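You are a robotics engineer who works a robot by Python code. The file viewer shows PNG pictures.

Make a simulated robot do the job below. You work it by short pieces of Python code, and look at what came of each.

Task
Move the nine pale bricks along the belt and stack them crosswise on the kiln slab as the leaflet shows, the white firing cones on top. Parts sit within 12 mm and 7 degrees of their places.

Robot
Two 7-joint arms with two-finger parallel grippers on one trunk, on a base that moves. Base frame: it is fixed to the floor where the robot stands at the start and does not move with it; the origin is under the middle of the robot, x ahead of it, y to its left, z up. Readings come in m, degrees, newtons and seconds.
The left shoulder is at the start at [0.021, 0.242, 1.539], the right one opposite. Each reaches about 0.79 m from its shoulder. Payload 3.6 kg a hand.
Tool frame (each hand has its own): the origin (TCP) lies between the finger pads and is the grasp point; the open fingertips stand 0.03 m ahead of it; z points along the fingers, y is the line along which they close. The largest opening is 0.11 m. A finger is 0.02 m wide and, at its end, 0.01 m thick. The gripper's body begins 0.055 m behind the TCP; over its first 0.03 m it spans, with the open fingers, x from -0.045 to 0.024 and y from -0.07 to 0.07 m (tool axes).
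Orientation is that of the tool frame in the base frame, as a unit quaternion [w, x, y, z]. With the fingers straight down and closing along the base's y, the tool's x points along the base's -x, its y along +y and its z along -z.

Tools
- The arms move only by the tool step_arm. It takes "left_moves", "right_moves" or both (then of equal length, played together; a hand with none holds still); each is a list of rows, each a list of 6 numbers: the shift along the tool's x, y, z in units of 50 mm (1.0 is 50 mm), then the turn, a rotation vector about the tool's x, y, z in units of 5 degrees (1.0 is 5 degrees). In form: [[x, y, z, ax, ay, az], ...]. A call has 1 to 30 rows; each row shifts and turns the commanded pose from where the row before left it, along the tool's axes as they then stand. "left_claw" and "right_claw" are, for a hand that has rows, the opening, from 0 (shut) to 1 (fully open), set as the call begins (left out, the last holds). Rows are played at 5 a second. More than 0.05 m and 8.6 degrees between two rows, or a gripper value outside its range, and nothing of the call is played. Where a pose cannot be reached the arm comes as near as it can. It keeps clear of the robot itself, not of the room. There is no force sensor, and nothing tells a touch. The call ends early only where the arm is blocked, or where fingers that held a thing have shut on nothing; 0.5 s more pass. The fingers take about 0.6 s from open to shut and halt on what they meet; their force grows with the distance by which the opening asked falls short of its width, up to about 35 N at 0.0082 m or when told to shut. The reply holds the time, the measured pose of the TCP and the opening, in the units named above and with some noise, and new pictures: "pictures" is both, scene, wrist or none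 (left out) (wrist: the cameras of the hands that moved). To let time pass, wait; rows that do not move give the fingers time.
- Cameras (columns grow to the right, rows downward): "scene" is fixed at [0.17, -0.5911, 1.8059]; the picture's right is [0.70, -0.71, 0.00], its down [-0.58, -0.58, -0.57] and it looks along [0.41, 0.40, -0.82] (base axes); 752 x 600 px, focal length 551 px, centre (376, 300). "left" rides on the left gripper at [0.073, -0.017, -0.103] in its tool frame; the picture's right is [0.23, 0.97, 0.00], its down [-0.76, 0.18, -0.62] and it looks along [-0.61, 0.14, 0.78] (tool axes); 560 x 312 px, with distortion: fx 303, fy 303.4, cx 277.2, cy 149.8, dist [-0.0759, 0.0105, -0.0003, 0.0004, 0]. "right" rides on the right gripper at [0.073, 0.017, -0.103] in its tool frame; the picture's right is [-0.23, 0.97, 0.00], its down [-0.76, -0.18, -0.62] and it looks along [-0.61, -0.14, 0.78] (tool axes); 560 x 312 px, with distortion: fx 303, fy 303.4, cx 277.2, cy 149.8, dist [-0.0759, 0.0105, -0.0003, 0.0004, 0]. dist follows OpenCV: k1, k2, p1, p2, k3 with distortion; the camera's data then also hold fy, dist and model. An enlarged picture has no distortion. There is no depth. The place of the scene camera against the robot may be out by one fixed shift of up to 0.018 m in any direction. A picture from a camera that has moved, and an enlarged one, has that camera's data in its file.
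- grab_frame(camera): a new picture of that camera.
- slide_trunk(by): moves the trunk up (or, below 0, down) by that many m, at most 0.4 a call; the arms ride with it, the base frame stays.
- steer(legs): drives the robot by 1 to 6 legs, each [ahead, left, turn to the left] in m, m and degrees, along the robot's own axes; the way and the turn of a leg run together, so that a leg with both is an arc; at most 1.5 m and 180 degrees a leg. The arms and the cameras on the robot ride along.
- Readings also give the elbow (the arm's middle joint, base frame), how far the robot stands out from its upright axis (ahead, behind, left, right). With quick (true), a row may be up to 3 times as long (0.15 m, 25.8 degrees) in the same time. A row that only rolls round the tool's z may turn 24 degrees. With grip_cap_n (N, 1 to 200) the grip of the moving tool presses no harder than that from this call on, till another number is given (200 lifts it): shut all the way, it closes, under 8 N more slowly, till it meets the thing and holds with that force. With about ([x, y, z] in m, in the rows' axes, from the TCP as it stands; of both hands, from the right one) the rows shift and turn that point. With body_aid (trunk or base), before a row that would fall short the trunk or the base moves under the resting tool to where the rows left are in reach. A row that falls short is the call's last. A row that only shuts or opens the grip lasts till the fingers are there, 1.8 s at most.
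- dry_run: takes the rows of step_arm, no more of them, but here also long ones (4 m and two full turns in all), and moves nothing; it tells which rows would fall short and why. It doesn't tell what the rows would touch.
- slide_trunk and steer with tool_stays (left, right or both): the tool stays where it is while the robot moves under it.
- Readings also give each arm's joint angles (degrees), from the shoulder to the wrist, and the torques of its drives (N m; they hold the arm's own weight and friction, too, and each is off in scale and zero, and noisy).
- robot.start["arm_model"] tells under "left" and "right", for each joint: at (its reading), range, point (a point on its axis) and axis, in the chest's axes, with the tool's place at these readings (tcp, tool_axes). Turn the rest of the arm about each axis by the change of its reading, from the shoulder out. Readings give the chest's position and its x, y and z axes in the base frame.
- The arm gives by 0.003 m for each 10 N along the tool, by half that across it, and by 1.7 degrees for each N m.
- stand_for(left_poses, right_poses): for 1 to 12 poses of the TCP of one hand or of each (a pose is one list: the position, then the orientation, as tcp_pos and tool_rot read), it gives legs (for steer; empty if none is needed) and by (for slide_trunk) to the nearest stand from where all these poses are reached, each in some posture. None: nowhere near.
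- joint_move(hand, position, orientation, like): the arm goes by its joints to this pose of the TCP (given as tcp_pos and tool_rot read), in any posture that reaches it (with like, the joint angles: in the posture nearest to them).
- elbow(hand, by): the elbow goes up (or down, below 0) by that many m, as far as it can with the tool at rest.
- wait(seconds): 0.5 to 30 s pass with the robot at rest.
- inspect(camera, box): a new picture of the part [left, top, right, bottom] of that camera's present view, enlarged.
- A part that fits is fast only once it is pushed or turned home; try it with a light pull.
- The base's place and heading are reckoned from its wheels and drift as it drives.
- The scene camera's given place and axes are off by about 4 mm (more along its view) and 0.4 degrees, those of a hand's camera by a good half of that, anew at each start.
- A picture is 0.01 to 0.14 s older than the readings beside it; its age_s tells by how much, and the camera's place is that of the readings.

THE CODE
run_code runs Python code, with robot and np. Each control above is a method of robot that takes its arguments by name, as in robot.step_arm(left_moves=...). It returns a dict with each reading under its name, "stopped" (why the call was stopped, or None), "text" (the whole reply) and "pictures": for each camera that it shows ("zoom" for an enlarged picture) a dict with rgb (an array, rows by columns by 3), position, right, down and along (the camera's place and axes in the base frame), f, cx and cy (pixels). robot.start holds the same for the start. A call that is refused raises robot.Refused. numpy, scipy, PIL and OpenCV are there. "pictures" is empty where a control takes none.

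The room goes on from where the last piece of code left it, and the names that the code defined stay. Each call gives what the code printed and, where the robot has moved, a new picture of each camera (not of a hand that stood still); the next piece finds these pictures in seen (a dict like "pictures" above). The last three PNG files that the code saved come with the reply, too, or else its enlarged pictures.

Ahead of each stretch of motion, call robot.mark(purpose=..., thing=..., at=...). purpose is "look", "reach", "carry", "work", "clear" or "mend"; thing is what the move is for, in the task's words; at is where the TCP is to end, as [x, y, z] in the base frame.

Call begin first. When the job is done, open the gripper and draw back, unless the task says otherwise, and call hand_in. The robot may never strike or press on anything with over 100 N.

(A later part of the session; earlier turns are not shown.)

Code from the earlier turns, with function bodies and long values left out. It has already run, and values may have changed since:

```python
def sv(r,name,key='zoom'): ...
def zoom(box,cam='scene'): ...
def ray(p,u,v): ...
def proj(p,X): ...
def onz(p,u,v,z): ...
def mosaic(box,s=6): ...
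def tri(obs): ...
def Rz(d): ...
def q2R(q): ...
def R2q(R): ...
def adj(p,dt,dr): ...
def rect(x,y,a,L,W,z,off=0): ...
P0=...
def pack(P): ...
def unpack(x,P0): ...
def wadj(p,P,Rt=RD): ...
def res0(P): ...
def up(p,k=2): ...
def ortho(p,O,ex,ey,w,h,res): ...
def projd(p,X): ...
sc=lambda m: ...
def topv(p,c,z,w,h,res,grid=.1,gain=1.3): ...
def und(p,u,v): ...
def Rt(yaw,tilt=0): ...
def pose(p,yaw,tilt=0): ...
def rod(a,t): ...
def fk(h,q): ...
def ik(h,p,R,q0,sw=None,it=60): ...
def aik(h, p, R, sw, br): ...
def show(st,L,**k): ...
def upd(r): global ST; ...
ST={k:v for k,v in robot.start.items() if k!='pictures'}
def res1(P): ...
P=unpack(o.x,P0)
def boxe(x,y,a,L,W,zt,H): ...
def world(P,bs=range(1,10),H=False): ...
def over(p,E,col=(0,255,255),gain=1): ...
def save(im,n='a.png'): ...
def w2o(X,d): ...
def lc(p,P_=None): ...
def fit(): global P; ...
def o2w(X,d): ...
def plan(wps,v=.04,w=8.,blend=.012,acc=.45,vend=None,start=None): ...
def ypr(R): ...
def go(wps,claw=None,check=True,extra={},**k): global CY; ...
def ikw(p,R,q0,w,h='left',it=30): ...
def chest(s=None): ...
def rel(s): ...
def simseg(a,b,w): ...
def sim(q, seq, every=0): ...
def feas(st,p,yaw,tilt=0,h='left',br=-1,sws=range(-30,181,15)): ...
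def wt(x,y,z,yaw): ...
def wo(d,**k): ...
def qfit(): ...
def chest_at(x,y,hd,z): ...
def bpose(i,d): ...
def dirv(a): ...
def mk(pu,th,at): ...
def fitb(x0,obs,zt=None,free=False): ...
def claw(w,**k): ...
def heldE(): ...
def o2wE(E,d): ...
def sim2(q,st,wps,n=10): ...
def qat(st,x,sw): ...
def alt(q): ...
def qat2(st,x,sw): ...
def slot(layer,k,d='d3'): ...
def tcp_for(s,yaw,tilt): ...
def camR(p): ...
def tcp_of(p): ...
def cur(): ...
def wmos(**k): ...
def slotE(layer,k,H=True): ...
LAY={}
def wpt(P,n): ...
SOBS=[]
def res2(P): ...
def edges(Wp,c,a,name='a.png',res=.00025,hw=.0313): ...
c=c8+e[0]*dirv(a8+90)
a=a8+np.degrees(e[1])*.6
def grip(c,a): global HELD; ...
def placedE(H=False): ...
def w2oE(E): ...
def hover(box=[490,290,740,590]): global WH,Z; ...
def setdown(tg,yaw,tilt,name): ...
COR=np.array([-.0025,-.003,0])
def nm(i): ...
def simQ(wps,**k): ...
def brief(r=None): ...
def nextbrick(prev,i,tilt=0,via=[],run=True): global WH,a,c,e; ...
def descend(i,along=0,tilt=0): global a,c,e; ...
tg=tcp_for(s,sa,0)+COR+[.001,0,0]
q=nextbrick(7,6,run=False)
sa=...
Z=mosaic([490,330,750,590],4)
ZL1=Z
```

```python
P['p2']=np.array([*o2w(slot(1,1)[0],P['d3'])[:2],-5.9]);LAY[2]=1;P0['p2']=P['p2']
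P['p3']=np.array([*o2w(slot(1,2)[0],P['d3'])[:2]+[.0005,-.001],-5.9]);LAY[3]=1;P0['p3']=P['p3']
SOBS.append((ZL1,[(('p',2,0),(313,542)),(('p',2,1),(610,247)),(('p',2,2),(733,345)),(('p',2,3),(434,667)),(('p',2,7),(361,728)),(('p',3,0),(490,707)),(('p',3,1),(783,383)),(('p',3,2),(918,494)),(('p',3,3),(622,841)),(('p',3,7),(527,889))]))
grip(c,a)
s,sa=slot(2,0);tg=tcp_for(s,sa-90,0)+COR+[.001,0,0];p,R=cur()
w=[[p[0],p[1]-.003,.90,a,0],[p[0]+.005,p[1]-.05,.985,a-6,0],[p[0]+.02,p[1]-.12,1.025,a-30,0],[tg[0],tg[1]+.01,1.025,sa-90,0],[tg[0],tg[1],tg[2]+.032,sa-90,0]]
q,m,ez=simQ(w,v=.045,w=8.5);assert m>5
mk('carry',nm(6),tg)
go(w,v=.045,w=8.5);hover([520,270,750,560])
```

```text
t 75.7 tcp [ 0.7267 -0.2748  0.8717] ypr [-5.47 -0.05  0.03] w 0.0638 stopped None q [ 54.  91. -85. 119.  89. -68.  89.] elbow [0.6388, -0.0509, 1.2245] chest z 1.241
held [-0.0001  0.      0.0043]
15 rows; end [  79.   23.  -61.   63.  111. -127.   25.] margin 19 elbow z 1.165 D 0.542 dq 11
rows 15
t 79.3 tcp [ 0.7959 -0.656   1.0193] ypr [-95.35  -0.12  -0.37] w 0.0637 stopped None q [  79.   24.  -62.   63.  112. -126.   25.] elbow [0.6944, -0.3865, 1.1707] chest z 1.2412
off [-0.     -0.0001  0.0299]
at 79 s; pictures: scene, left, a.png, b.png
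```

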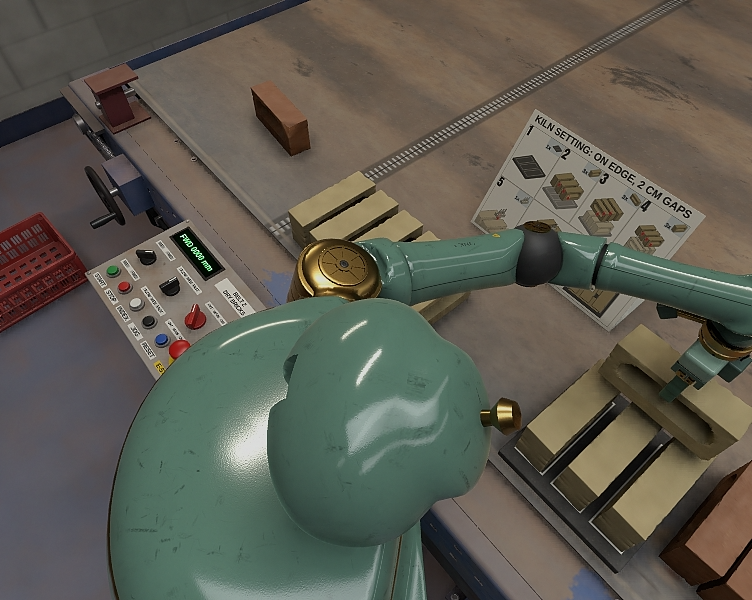

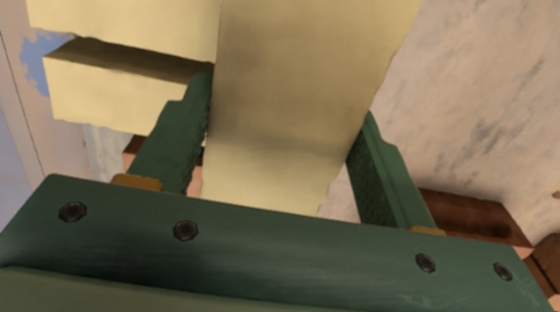

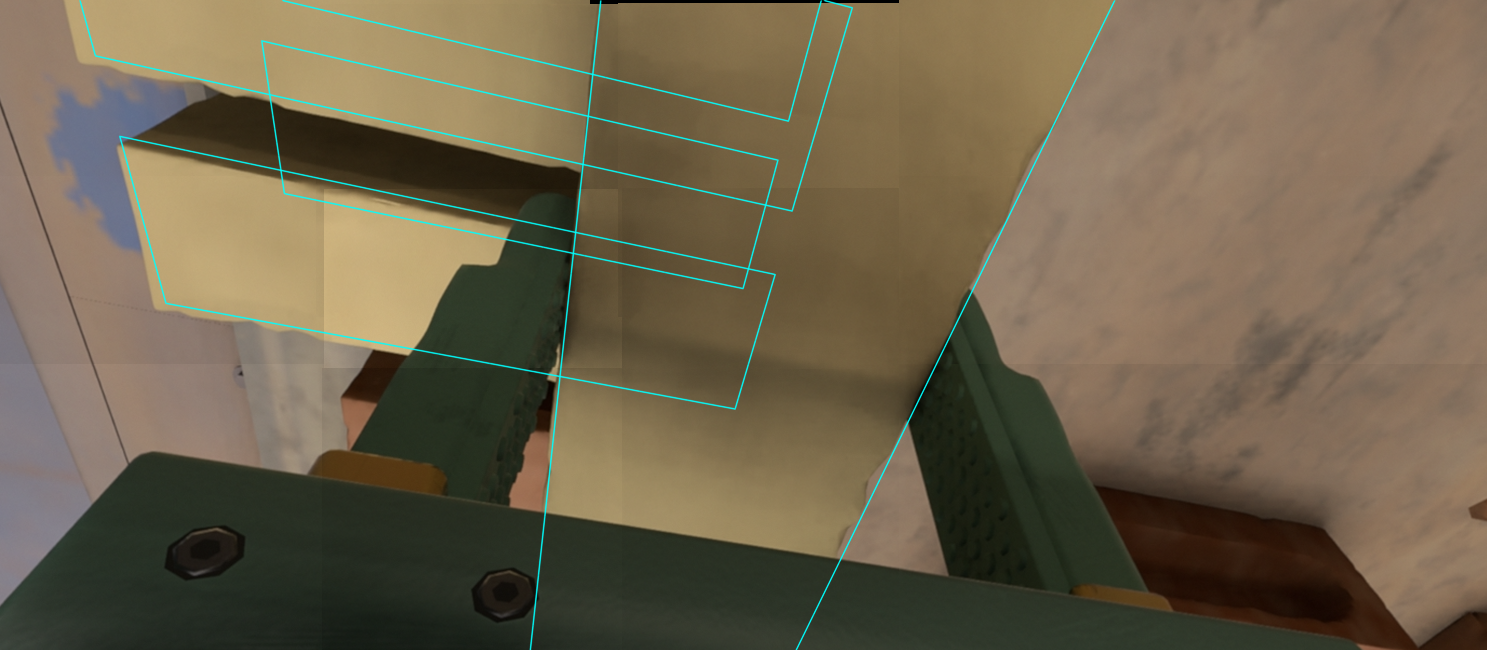

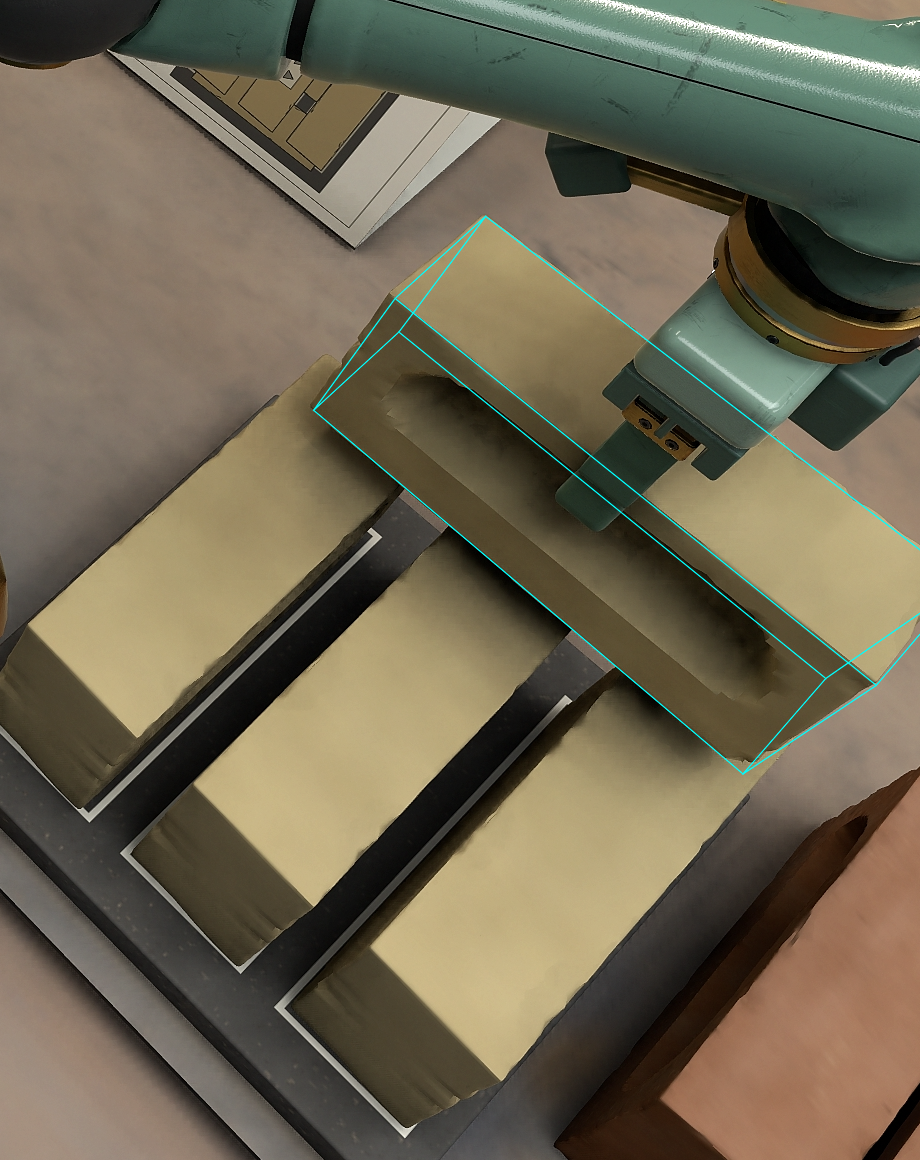

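```python
def setdown(tg,yaw,tilt,name):
    mk('carry',name,tg);h=cur()[0][2]-tg[2]
    go([[*(tg+[0,0,min(.028,h*.5)]),yaw,tilt],[*(tg-[0,0,.005]),yaw,tilt]],v=.016,blend=.005,vend=.25)
    print('rest off',Rz(sa).T@(cur()[0]-tg),ST['left_joint torques'])
setdown(tg-[0,0,.001],sa-90,0,nm(6))
Z=mosaic([570,310,750,490],6);save(over(sc(Z),slotE(2,0),gain=1.4),'b.png')
q=nextbrick(6,5,run=False)
s_,_=slot(2,1);print(sim2(q,chest(),[[*(c+[0,0,.06]),a,0],[*c,a,0],[c[0],c[1]-.05,.99,a,0],[s_[0],s_[1],1.02,sa-90,0],[*s_,sa-90,0]]))
```

```text
rows 6
t 80.6 tcp [ 0.7969 -0.6564  0.9917] ypr [-95.23   0.11   0.3 ] w 0.0637 stopped None q [  76.   23.  -62.   62.  106. -122.   21.] elbow [0.6939, -0.3875, 1.1537] chest z 1.2411
rest off [ 0.001  -0.0004  0.0033] [18.65, -0.05, 7.23, 3.2, 0.43, 0.5, -0.12]
15 rows; end [ 51. 108. -81. 120. 100. -63.  69.] margin 21 elbow z 1.159 D 0.543 dq 11
(array([  68.0059,   26.0852,  -58.5481,   85.3008,  110.9708, -131.8245,   43.5861]), 'm17 j2 107 ez1.12 dq8 D0.481')
at 81 s; pictures: scene, left, b.png
```

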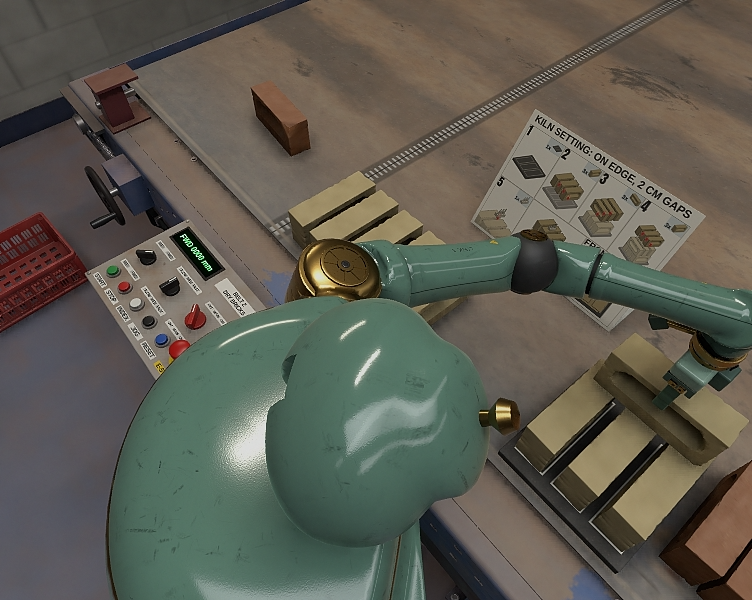

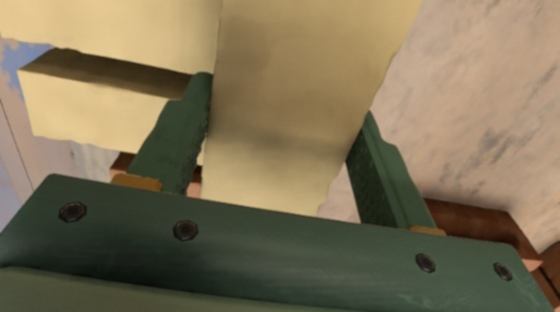

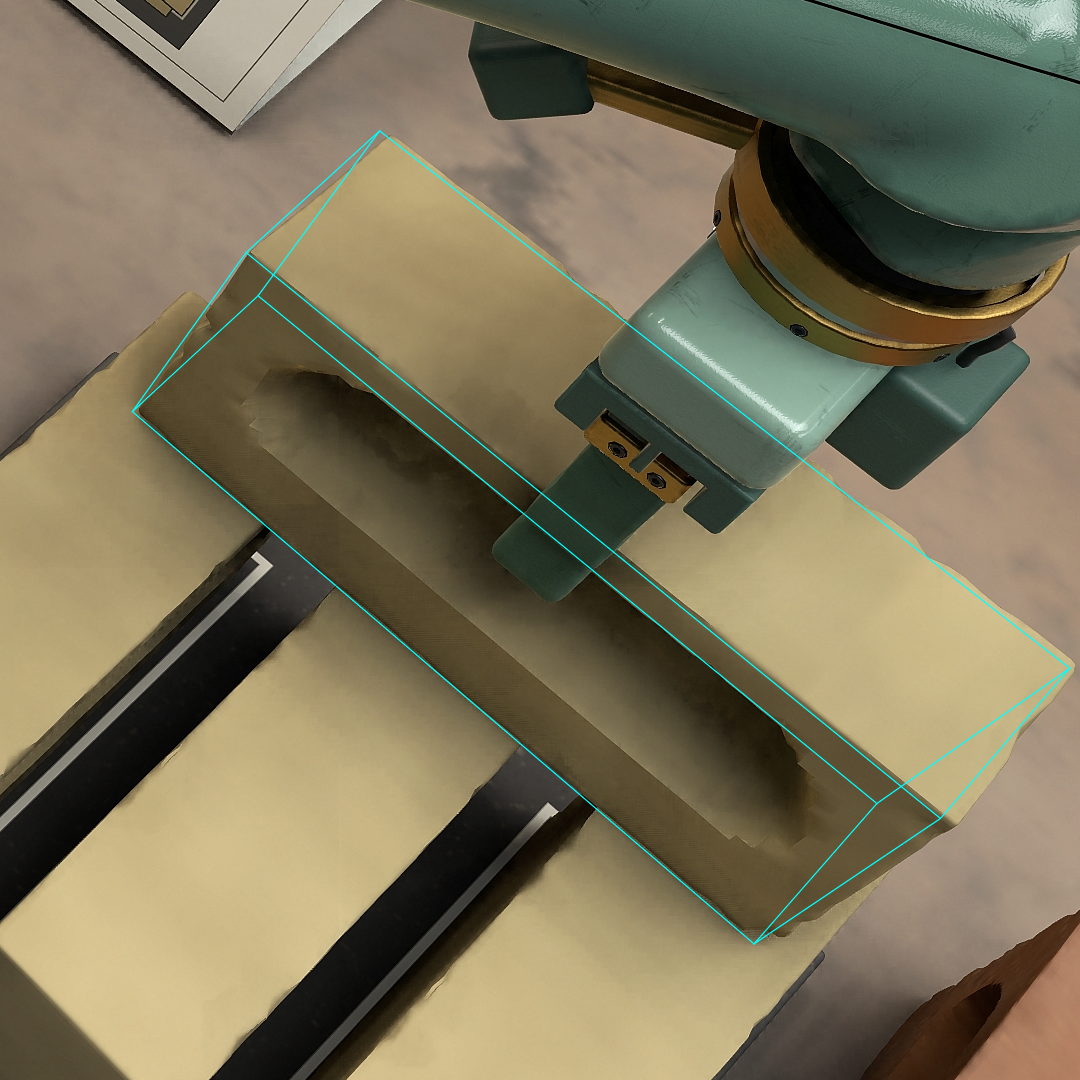

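```python
ZT=P['z0'][0]+P['dim'][2]
def slot(layer,k,d='d3'):
    x,y,a,t,l,w,p=P['slab'];off=p*(1-k)
    X=np.array([x,y,ZT+.0192+(layer-1)*.102])+Rz(a)@([0,off,0] if layer%2 else [off,0,0])
    return w2o(X,P[d]),a+P[d][2]
DONE=[(1,0),(1,1),(1,2),(2,0)]
def placedE(H=False): return sum([slotE(l,k,0) for l,k in DONE if l>=DONE[-1][0]-(len(DONE)%3>0)],[])
nextbrick(6,5,via=[[.76,-.45,1.05,-55,0]])
Z=mosaic([490,300,750,590],4);save(over(sc(Z),placedE(),gain=1.3),'b.png')
```

```text
15 rows; end [ 57. 108. -86. 120. 100. -65.  70.] margin 20 elbow z 1.159 D 0.543 dq 12
t 81.4 tcp [ 0.7955 -0.6561  0.9855] ypr [-95.38   0.15   0.37] w 0.0745 stopped None q [  76.   23.  -62.   62.  105. -121.   21.] elbow [0.6947, -0.3895, 1.1501] chest z 1.2399
rows 15
t 84.9 tcp [ 0.7328 -0.192   0.9256] ypr [-5.36  0.04 -0.23] w 0.0745 stopped None q [ 62. 107. -90. 120. 100. -66.  70.] elbow [0.5783, -0.006, 1.2773] chest z 1.2428
edges n 77 70 lat 0.1 mm yaw -0.43 width 62.0
at 85 s; pictures: scene, left, a.png, b.png
```

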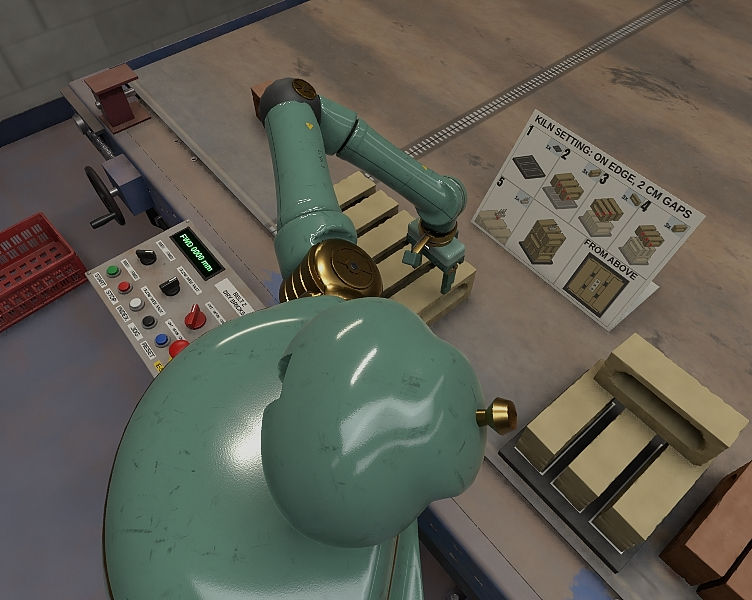

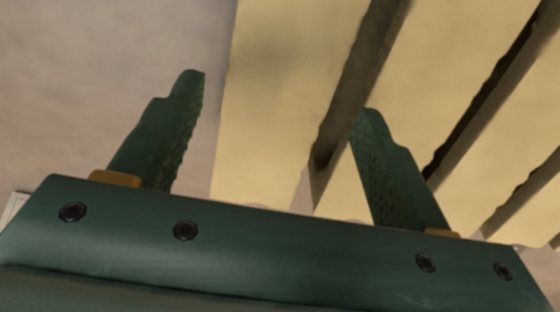

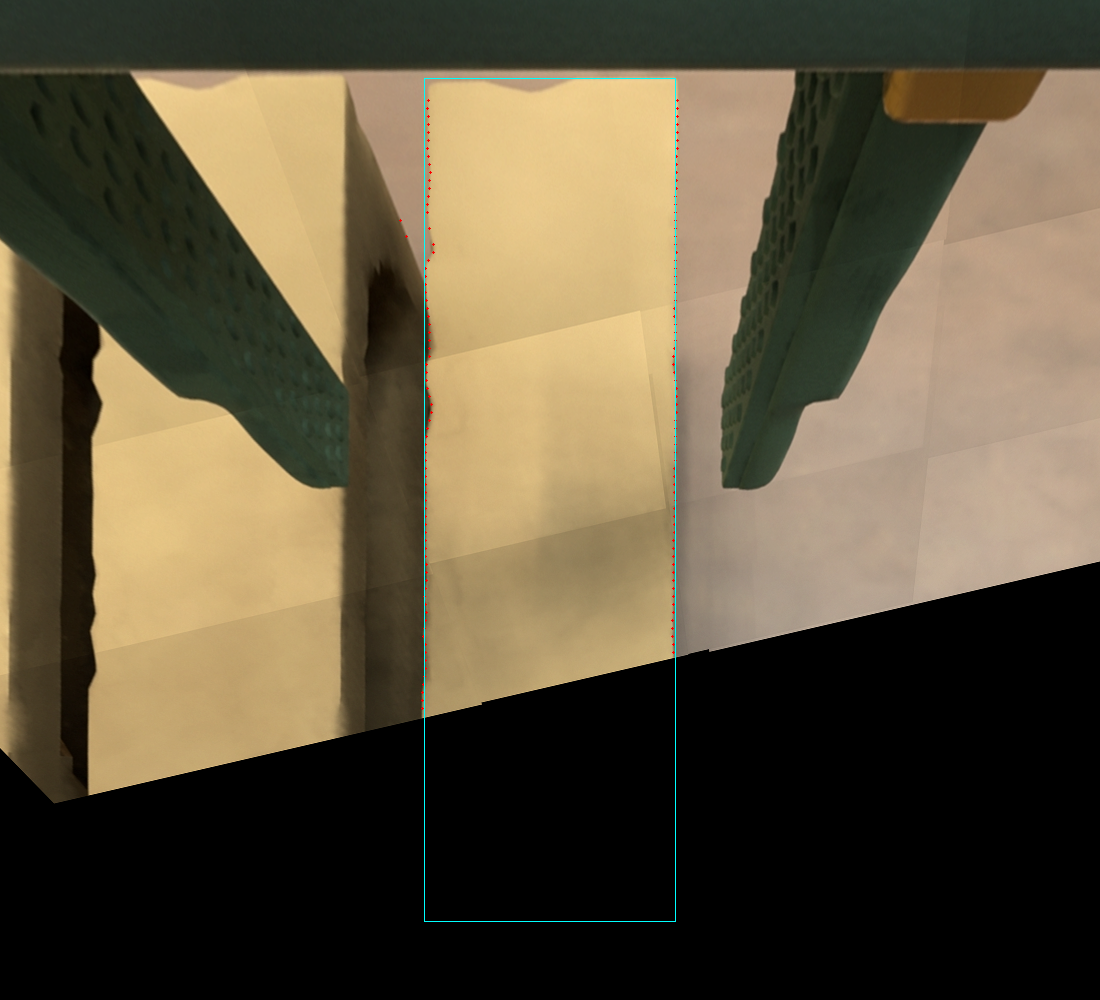

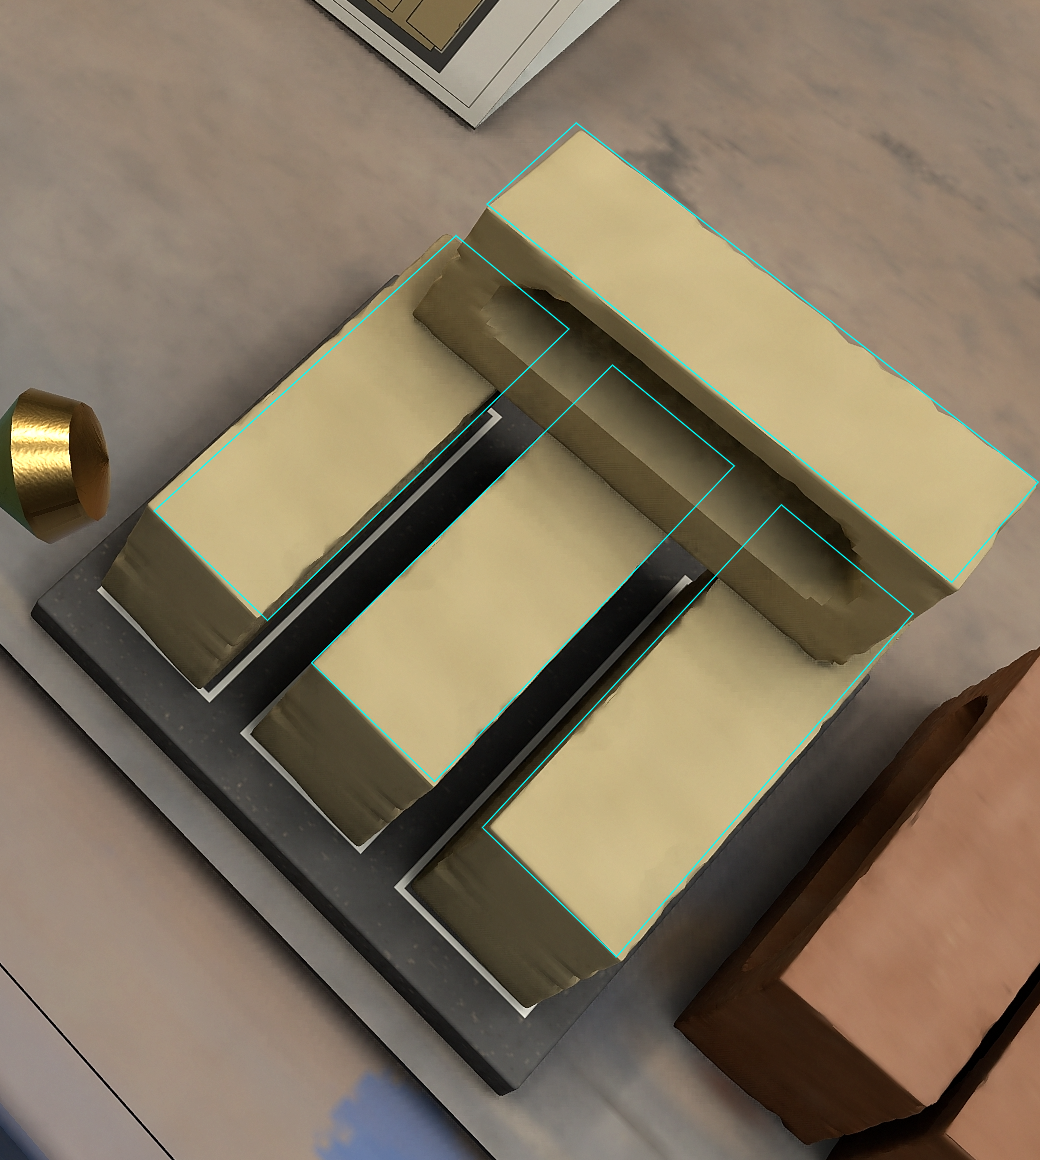

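```python
descend(5,0)
```

```text
rows 6
t 86.4 tcp [ 0.7352 -0.1922  0.8703] ypr [-5.37  0.18  0.14] w 0.0745 stopped None q [ 59. 100. -96. 115.  91. -57.  71.] elbow [0.6087, -0.0227, 1.2552] chest z 1.2427
edges n 39 26 lat 1.3 mm yaw -0.48 width 62.1
tcp-brick [0.001  0.     0.0028]
at 86 s; pictures: scene, left, a.png, b.png
```

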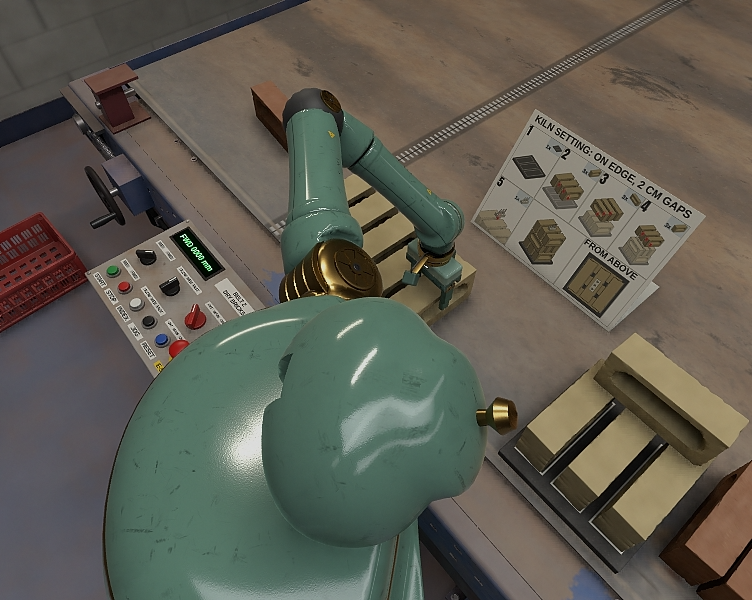

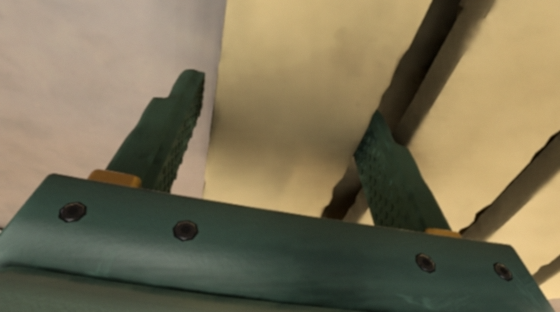

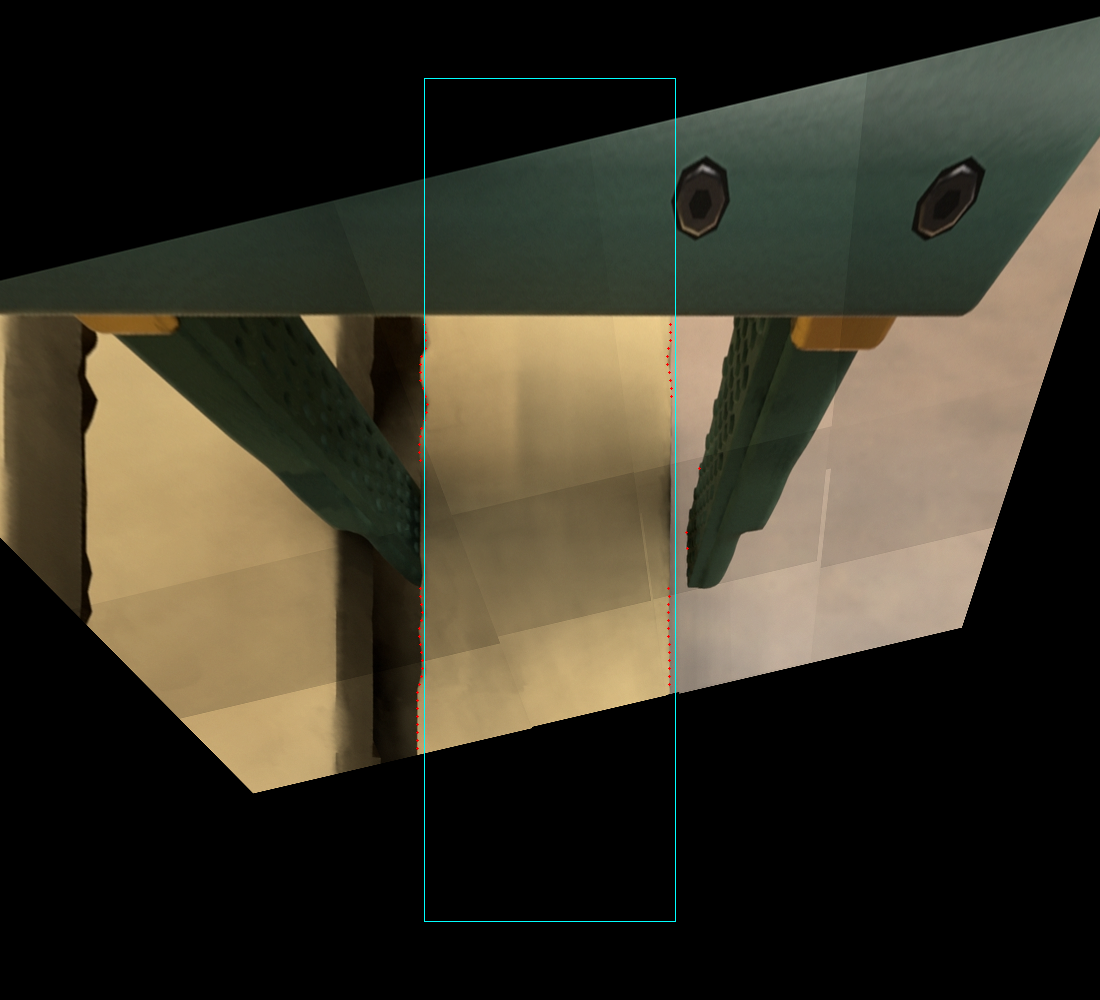

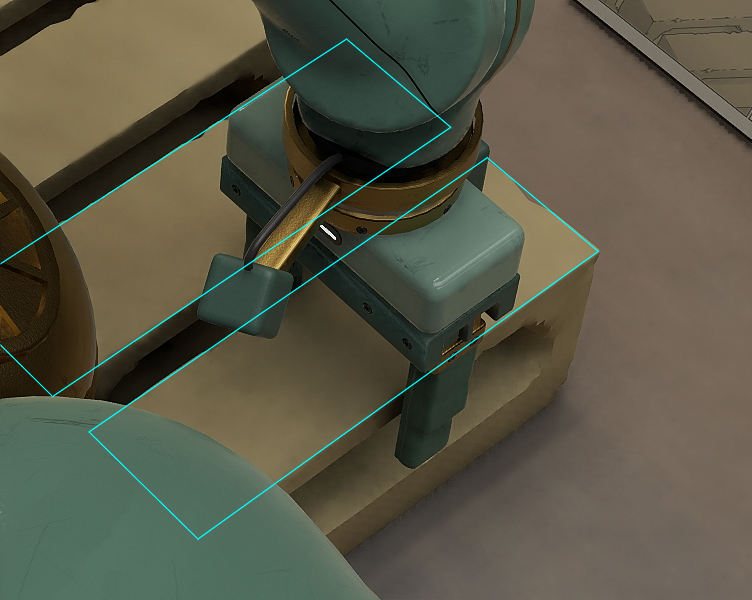

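```python
def carry2(i,k):
    global s,sa,tg
    s,sa=slot(2,k);tg=tcp_for(s,sa-90,0)+COR+[.0005,.0005,0];p,R=cur();U,V=dirv(sa),dirv(sa+90)
    w=[[p[0],p[1]-.003,.90,a,0],[p[0],p[1]-.05,.98,a-6,0],[*(tg+.25*V-.012*U+[0,0,.048]),sa-88,0],[*(tg+.19*V-.012*U+[0,0,.048]),sa-90,0],[*(tg-.002*U+[0,0,.045]),sa-90,0]]
    q,m,ez=simQ(w,v=.045,w=8.5);assert m>5
    mk('carry',nm(i),tg)
    go(w,v=.045,w=8.5);hover([500,300,750,590])
def setdown(tg,yaw,tilt,name):
    mk('carry',name,tg);h=cur()[0][2]-tg[2]
    go([[*(tg+[0,0,min(.028,h*.65)]),yaw,tilt],[*(tg-[0,0,.0035]),yaw,tilt]],v=.016,blend=.005,vend=.25)
    print('rest off',Rz(sa).T@(cur()[0]-tg),ST['left_joint torques'])
grip(c,a);carry2(5,1)
```

```text
t 87.4 tcp [ 0.7344 -0.1914  0.8717] ypr [-5.33  0.26  0.16] w 0.0637 stopped None q [ 58. 101. -96. 115.  91. -57.  71.] elbow [0.6081, -0.02, 1.2566] chest z 1.2428
held [0.0002 0.     0.0042]
20 rows; end [  83.   29.  -73.   86.  121. -124.   44.] margin 17 elbow z 1.185 D 0.478 dq 9
rows 20
t 91.9 tcp [ 0.7107 -0.6488  1.0355] ypr [-95.04  -0.04  -0.43] w 0.0637 stopped None q [  83.   29.  -72.   86.  122. -125.   44.] elbow [0.7114, -0.3633, 1.1826] chest z 1.2411
off [ 0.0004 -0.0011  0.0426]
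at 92 s; pictures: scene, left, a.png, b.png
```

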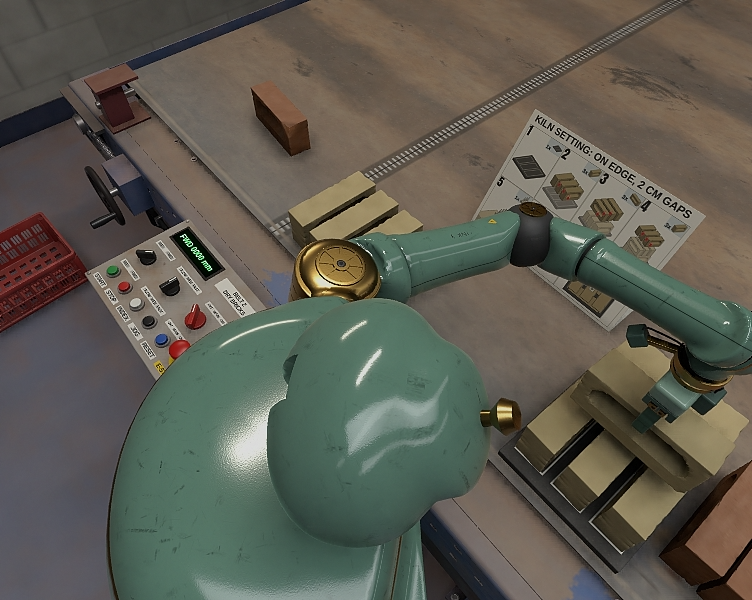

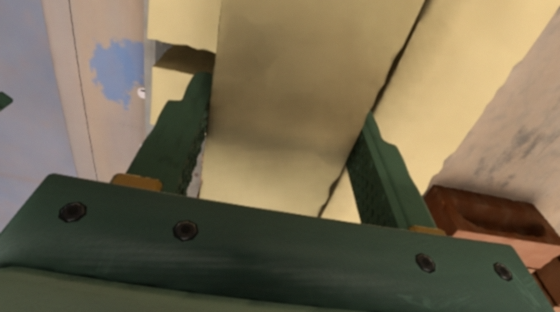

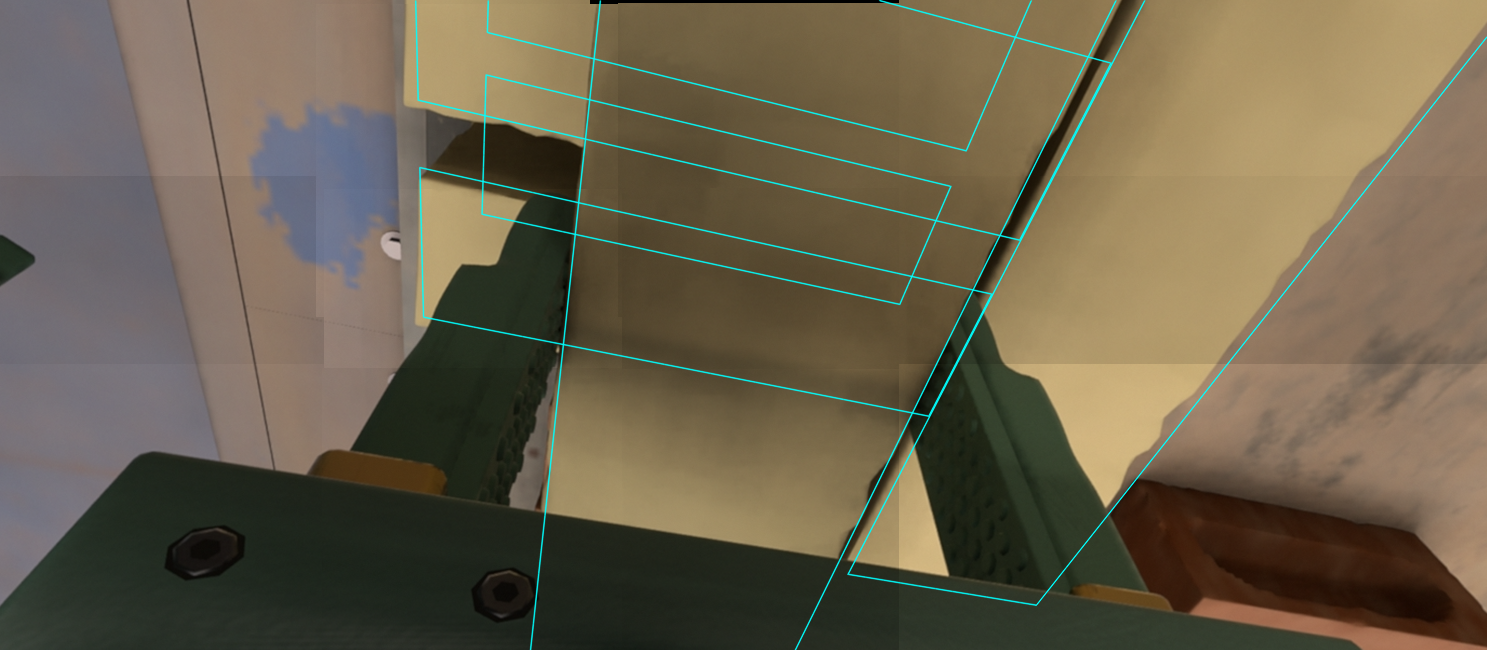

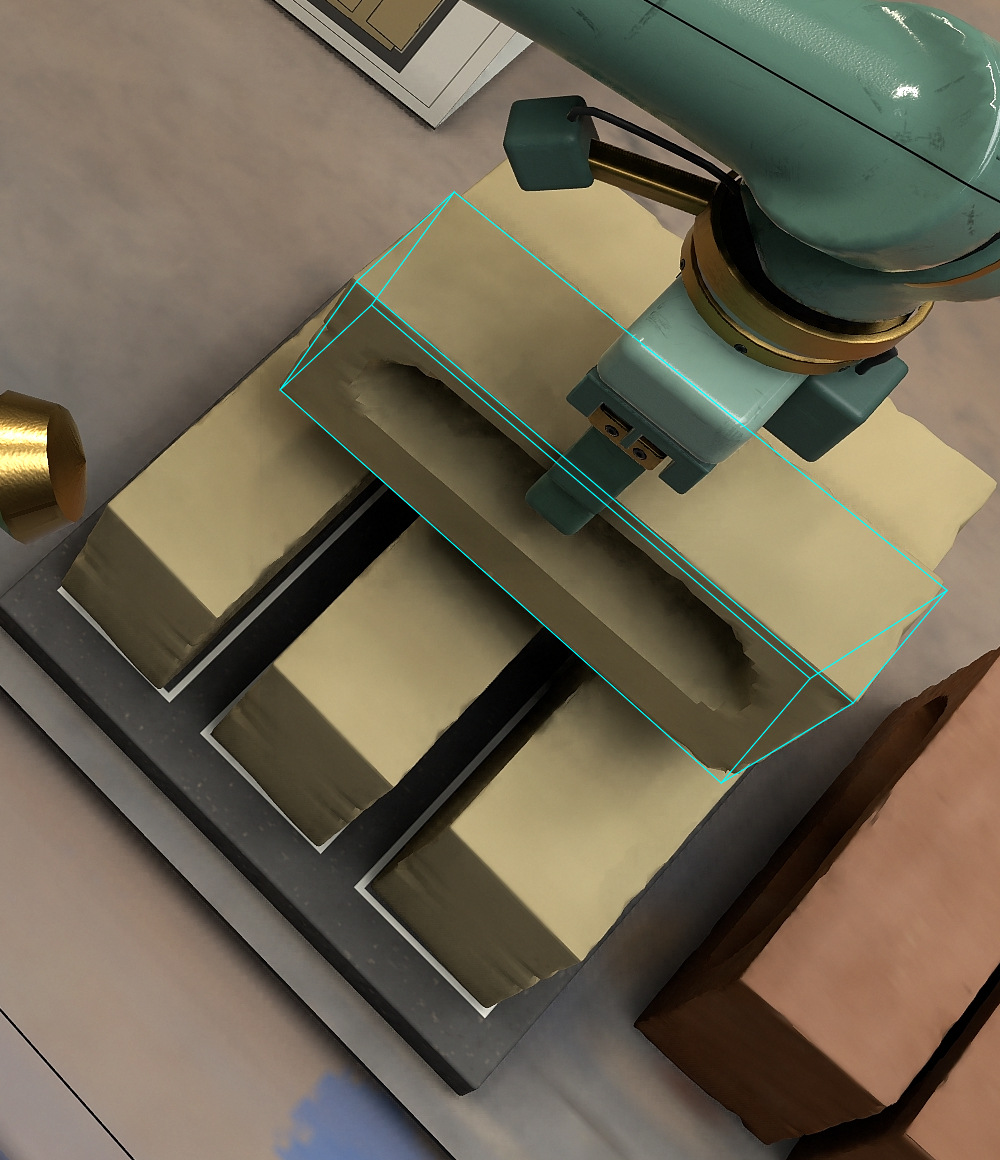

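```python
setdown(tg+[-.001,0,-.0005],sa-90,0,nm(5));DONE.append((2,1))
Z=mosaic([550,320,750,520],5);save(over(sc(Z),slotE(2,1),gain=1.4),'b.png')
q=nextbrick(5,4,via=[[.73,-.45,1.055,-60,0]],run=False)
s_,_=slot(2,2);print(sim2(q,chest(),[[*(c+[0,0,.06]),a,0],[*c,a,0],[c[0],c[1]-.05,.98,a,0],[s_[0]+.014,s_[1]+.25,1.04,sa-90,0],[s_[0],s_[1],1.04,sa-90,0],[*s_,sa-90,0]]))
```

```text
rows 6
t 93.3 tcp [ 0.709  -0.6483  0.9907] ypr [-95.4   -0.09   0.21] w 0.0637 stopped None q [  77.   29.  -72.   85.  113. -120.   40.] elbow [0.7065, -0.3638, 1.1561] chest z 1.2412
rest off [-0.0003 -0.0006 -0.0017] [22.64, 0.48, 12.33, 2.79, 0.11, 0.16, -0.08]
17 rows; end [  72.  116. -101.  113.  105.  -66.   51.] margin 17 elbow z 1.162 D 0.479 dq 8
(array([  77.7315,   29.1573,  -77.6613,  101.2701,  114.9579, -118.3967,   56.2578]), 'm2 j2 116 ez1.16 dq9 D0.426')
at 93 s; pictures: scene, left, b.png
```

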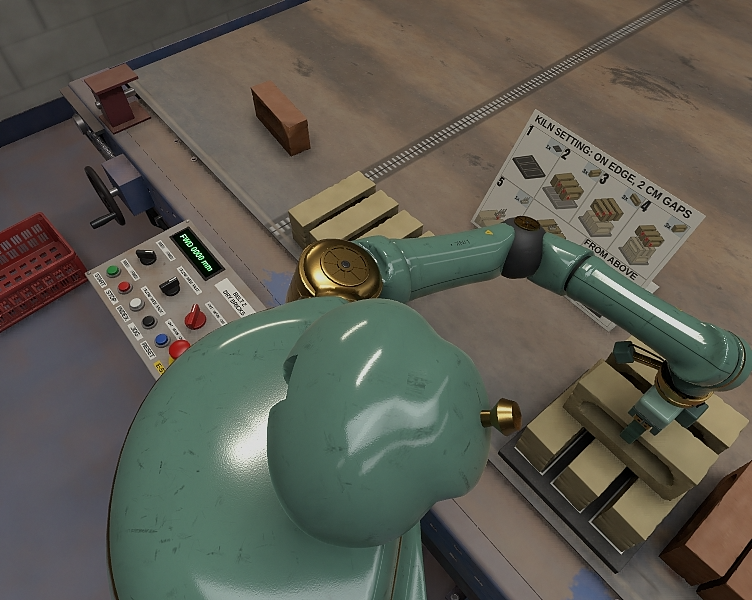

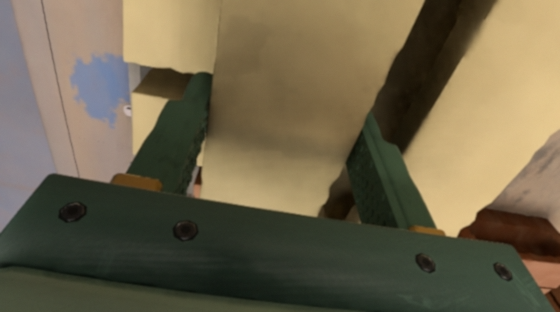

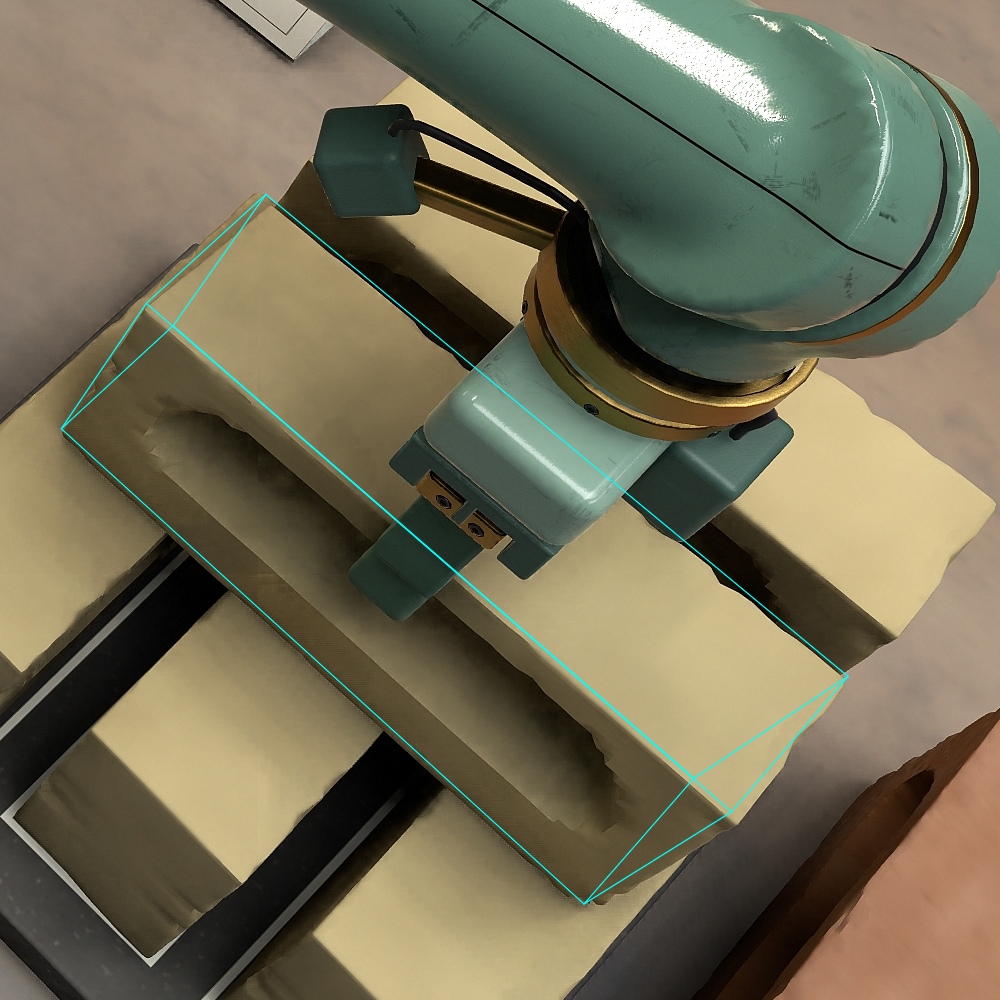

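```python
nextbrick(5,4,via=[[.73,-.45,1.055,-60,0]])
Z=mosaic([490,300,750,590],4);save(over(sc(Z),placedE(),gain=1.3),'b.png')
```

```text
17 rows; end [  72.  116. -101.  113.  105.  -66.   51.] margin 17 elbow z 1.162 D 0.479 dq 8
t 94.2 tcp [ 0.7085 -0.6475  0.9905] ypr [-95.24  -0.01   0.21] w 0.0746 stopped None q [  77.   29.  -72.   85.  113. -119.   40.] elbow [0.7018, -0.3613, 1.1557] chest z 1.241
rows 17
t 98.6 tcp [ 0.744  -0.1112  0.9254] ypr [-5.49  0.36 -0.05] w 0.0746 stopped None q [  73.  116. -101.  112.  105.  -66.   51.] elbow [0.539, 0.0155, 1.2747] chest z 1.2393
edges n 75 68 lat 0.0 mm yaw -0.31 width 62.0
at 99 s; pictures: scene, left, a.png, b.png
```

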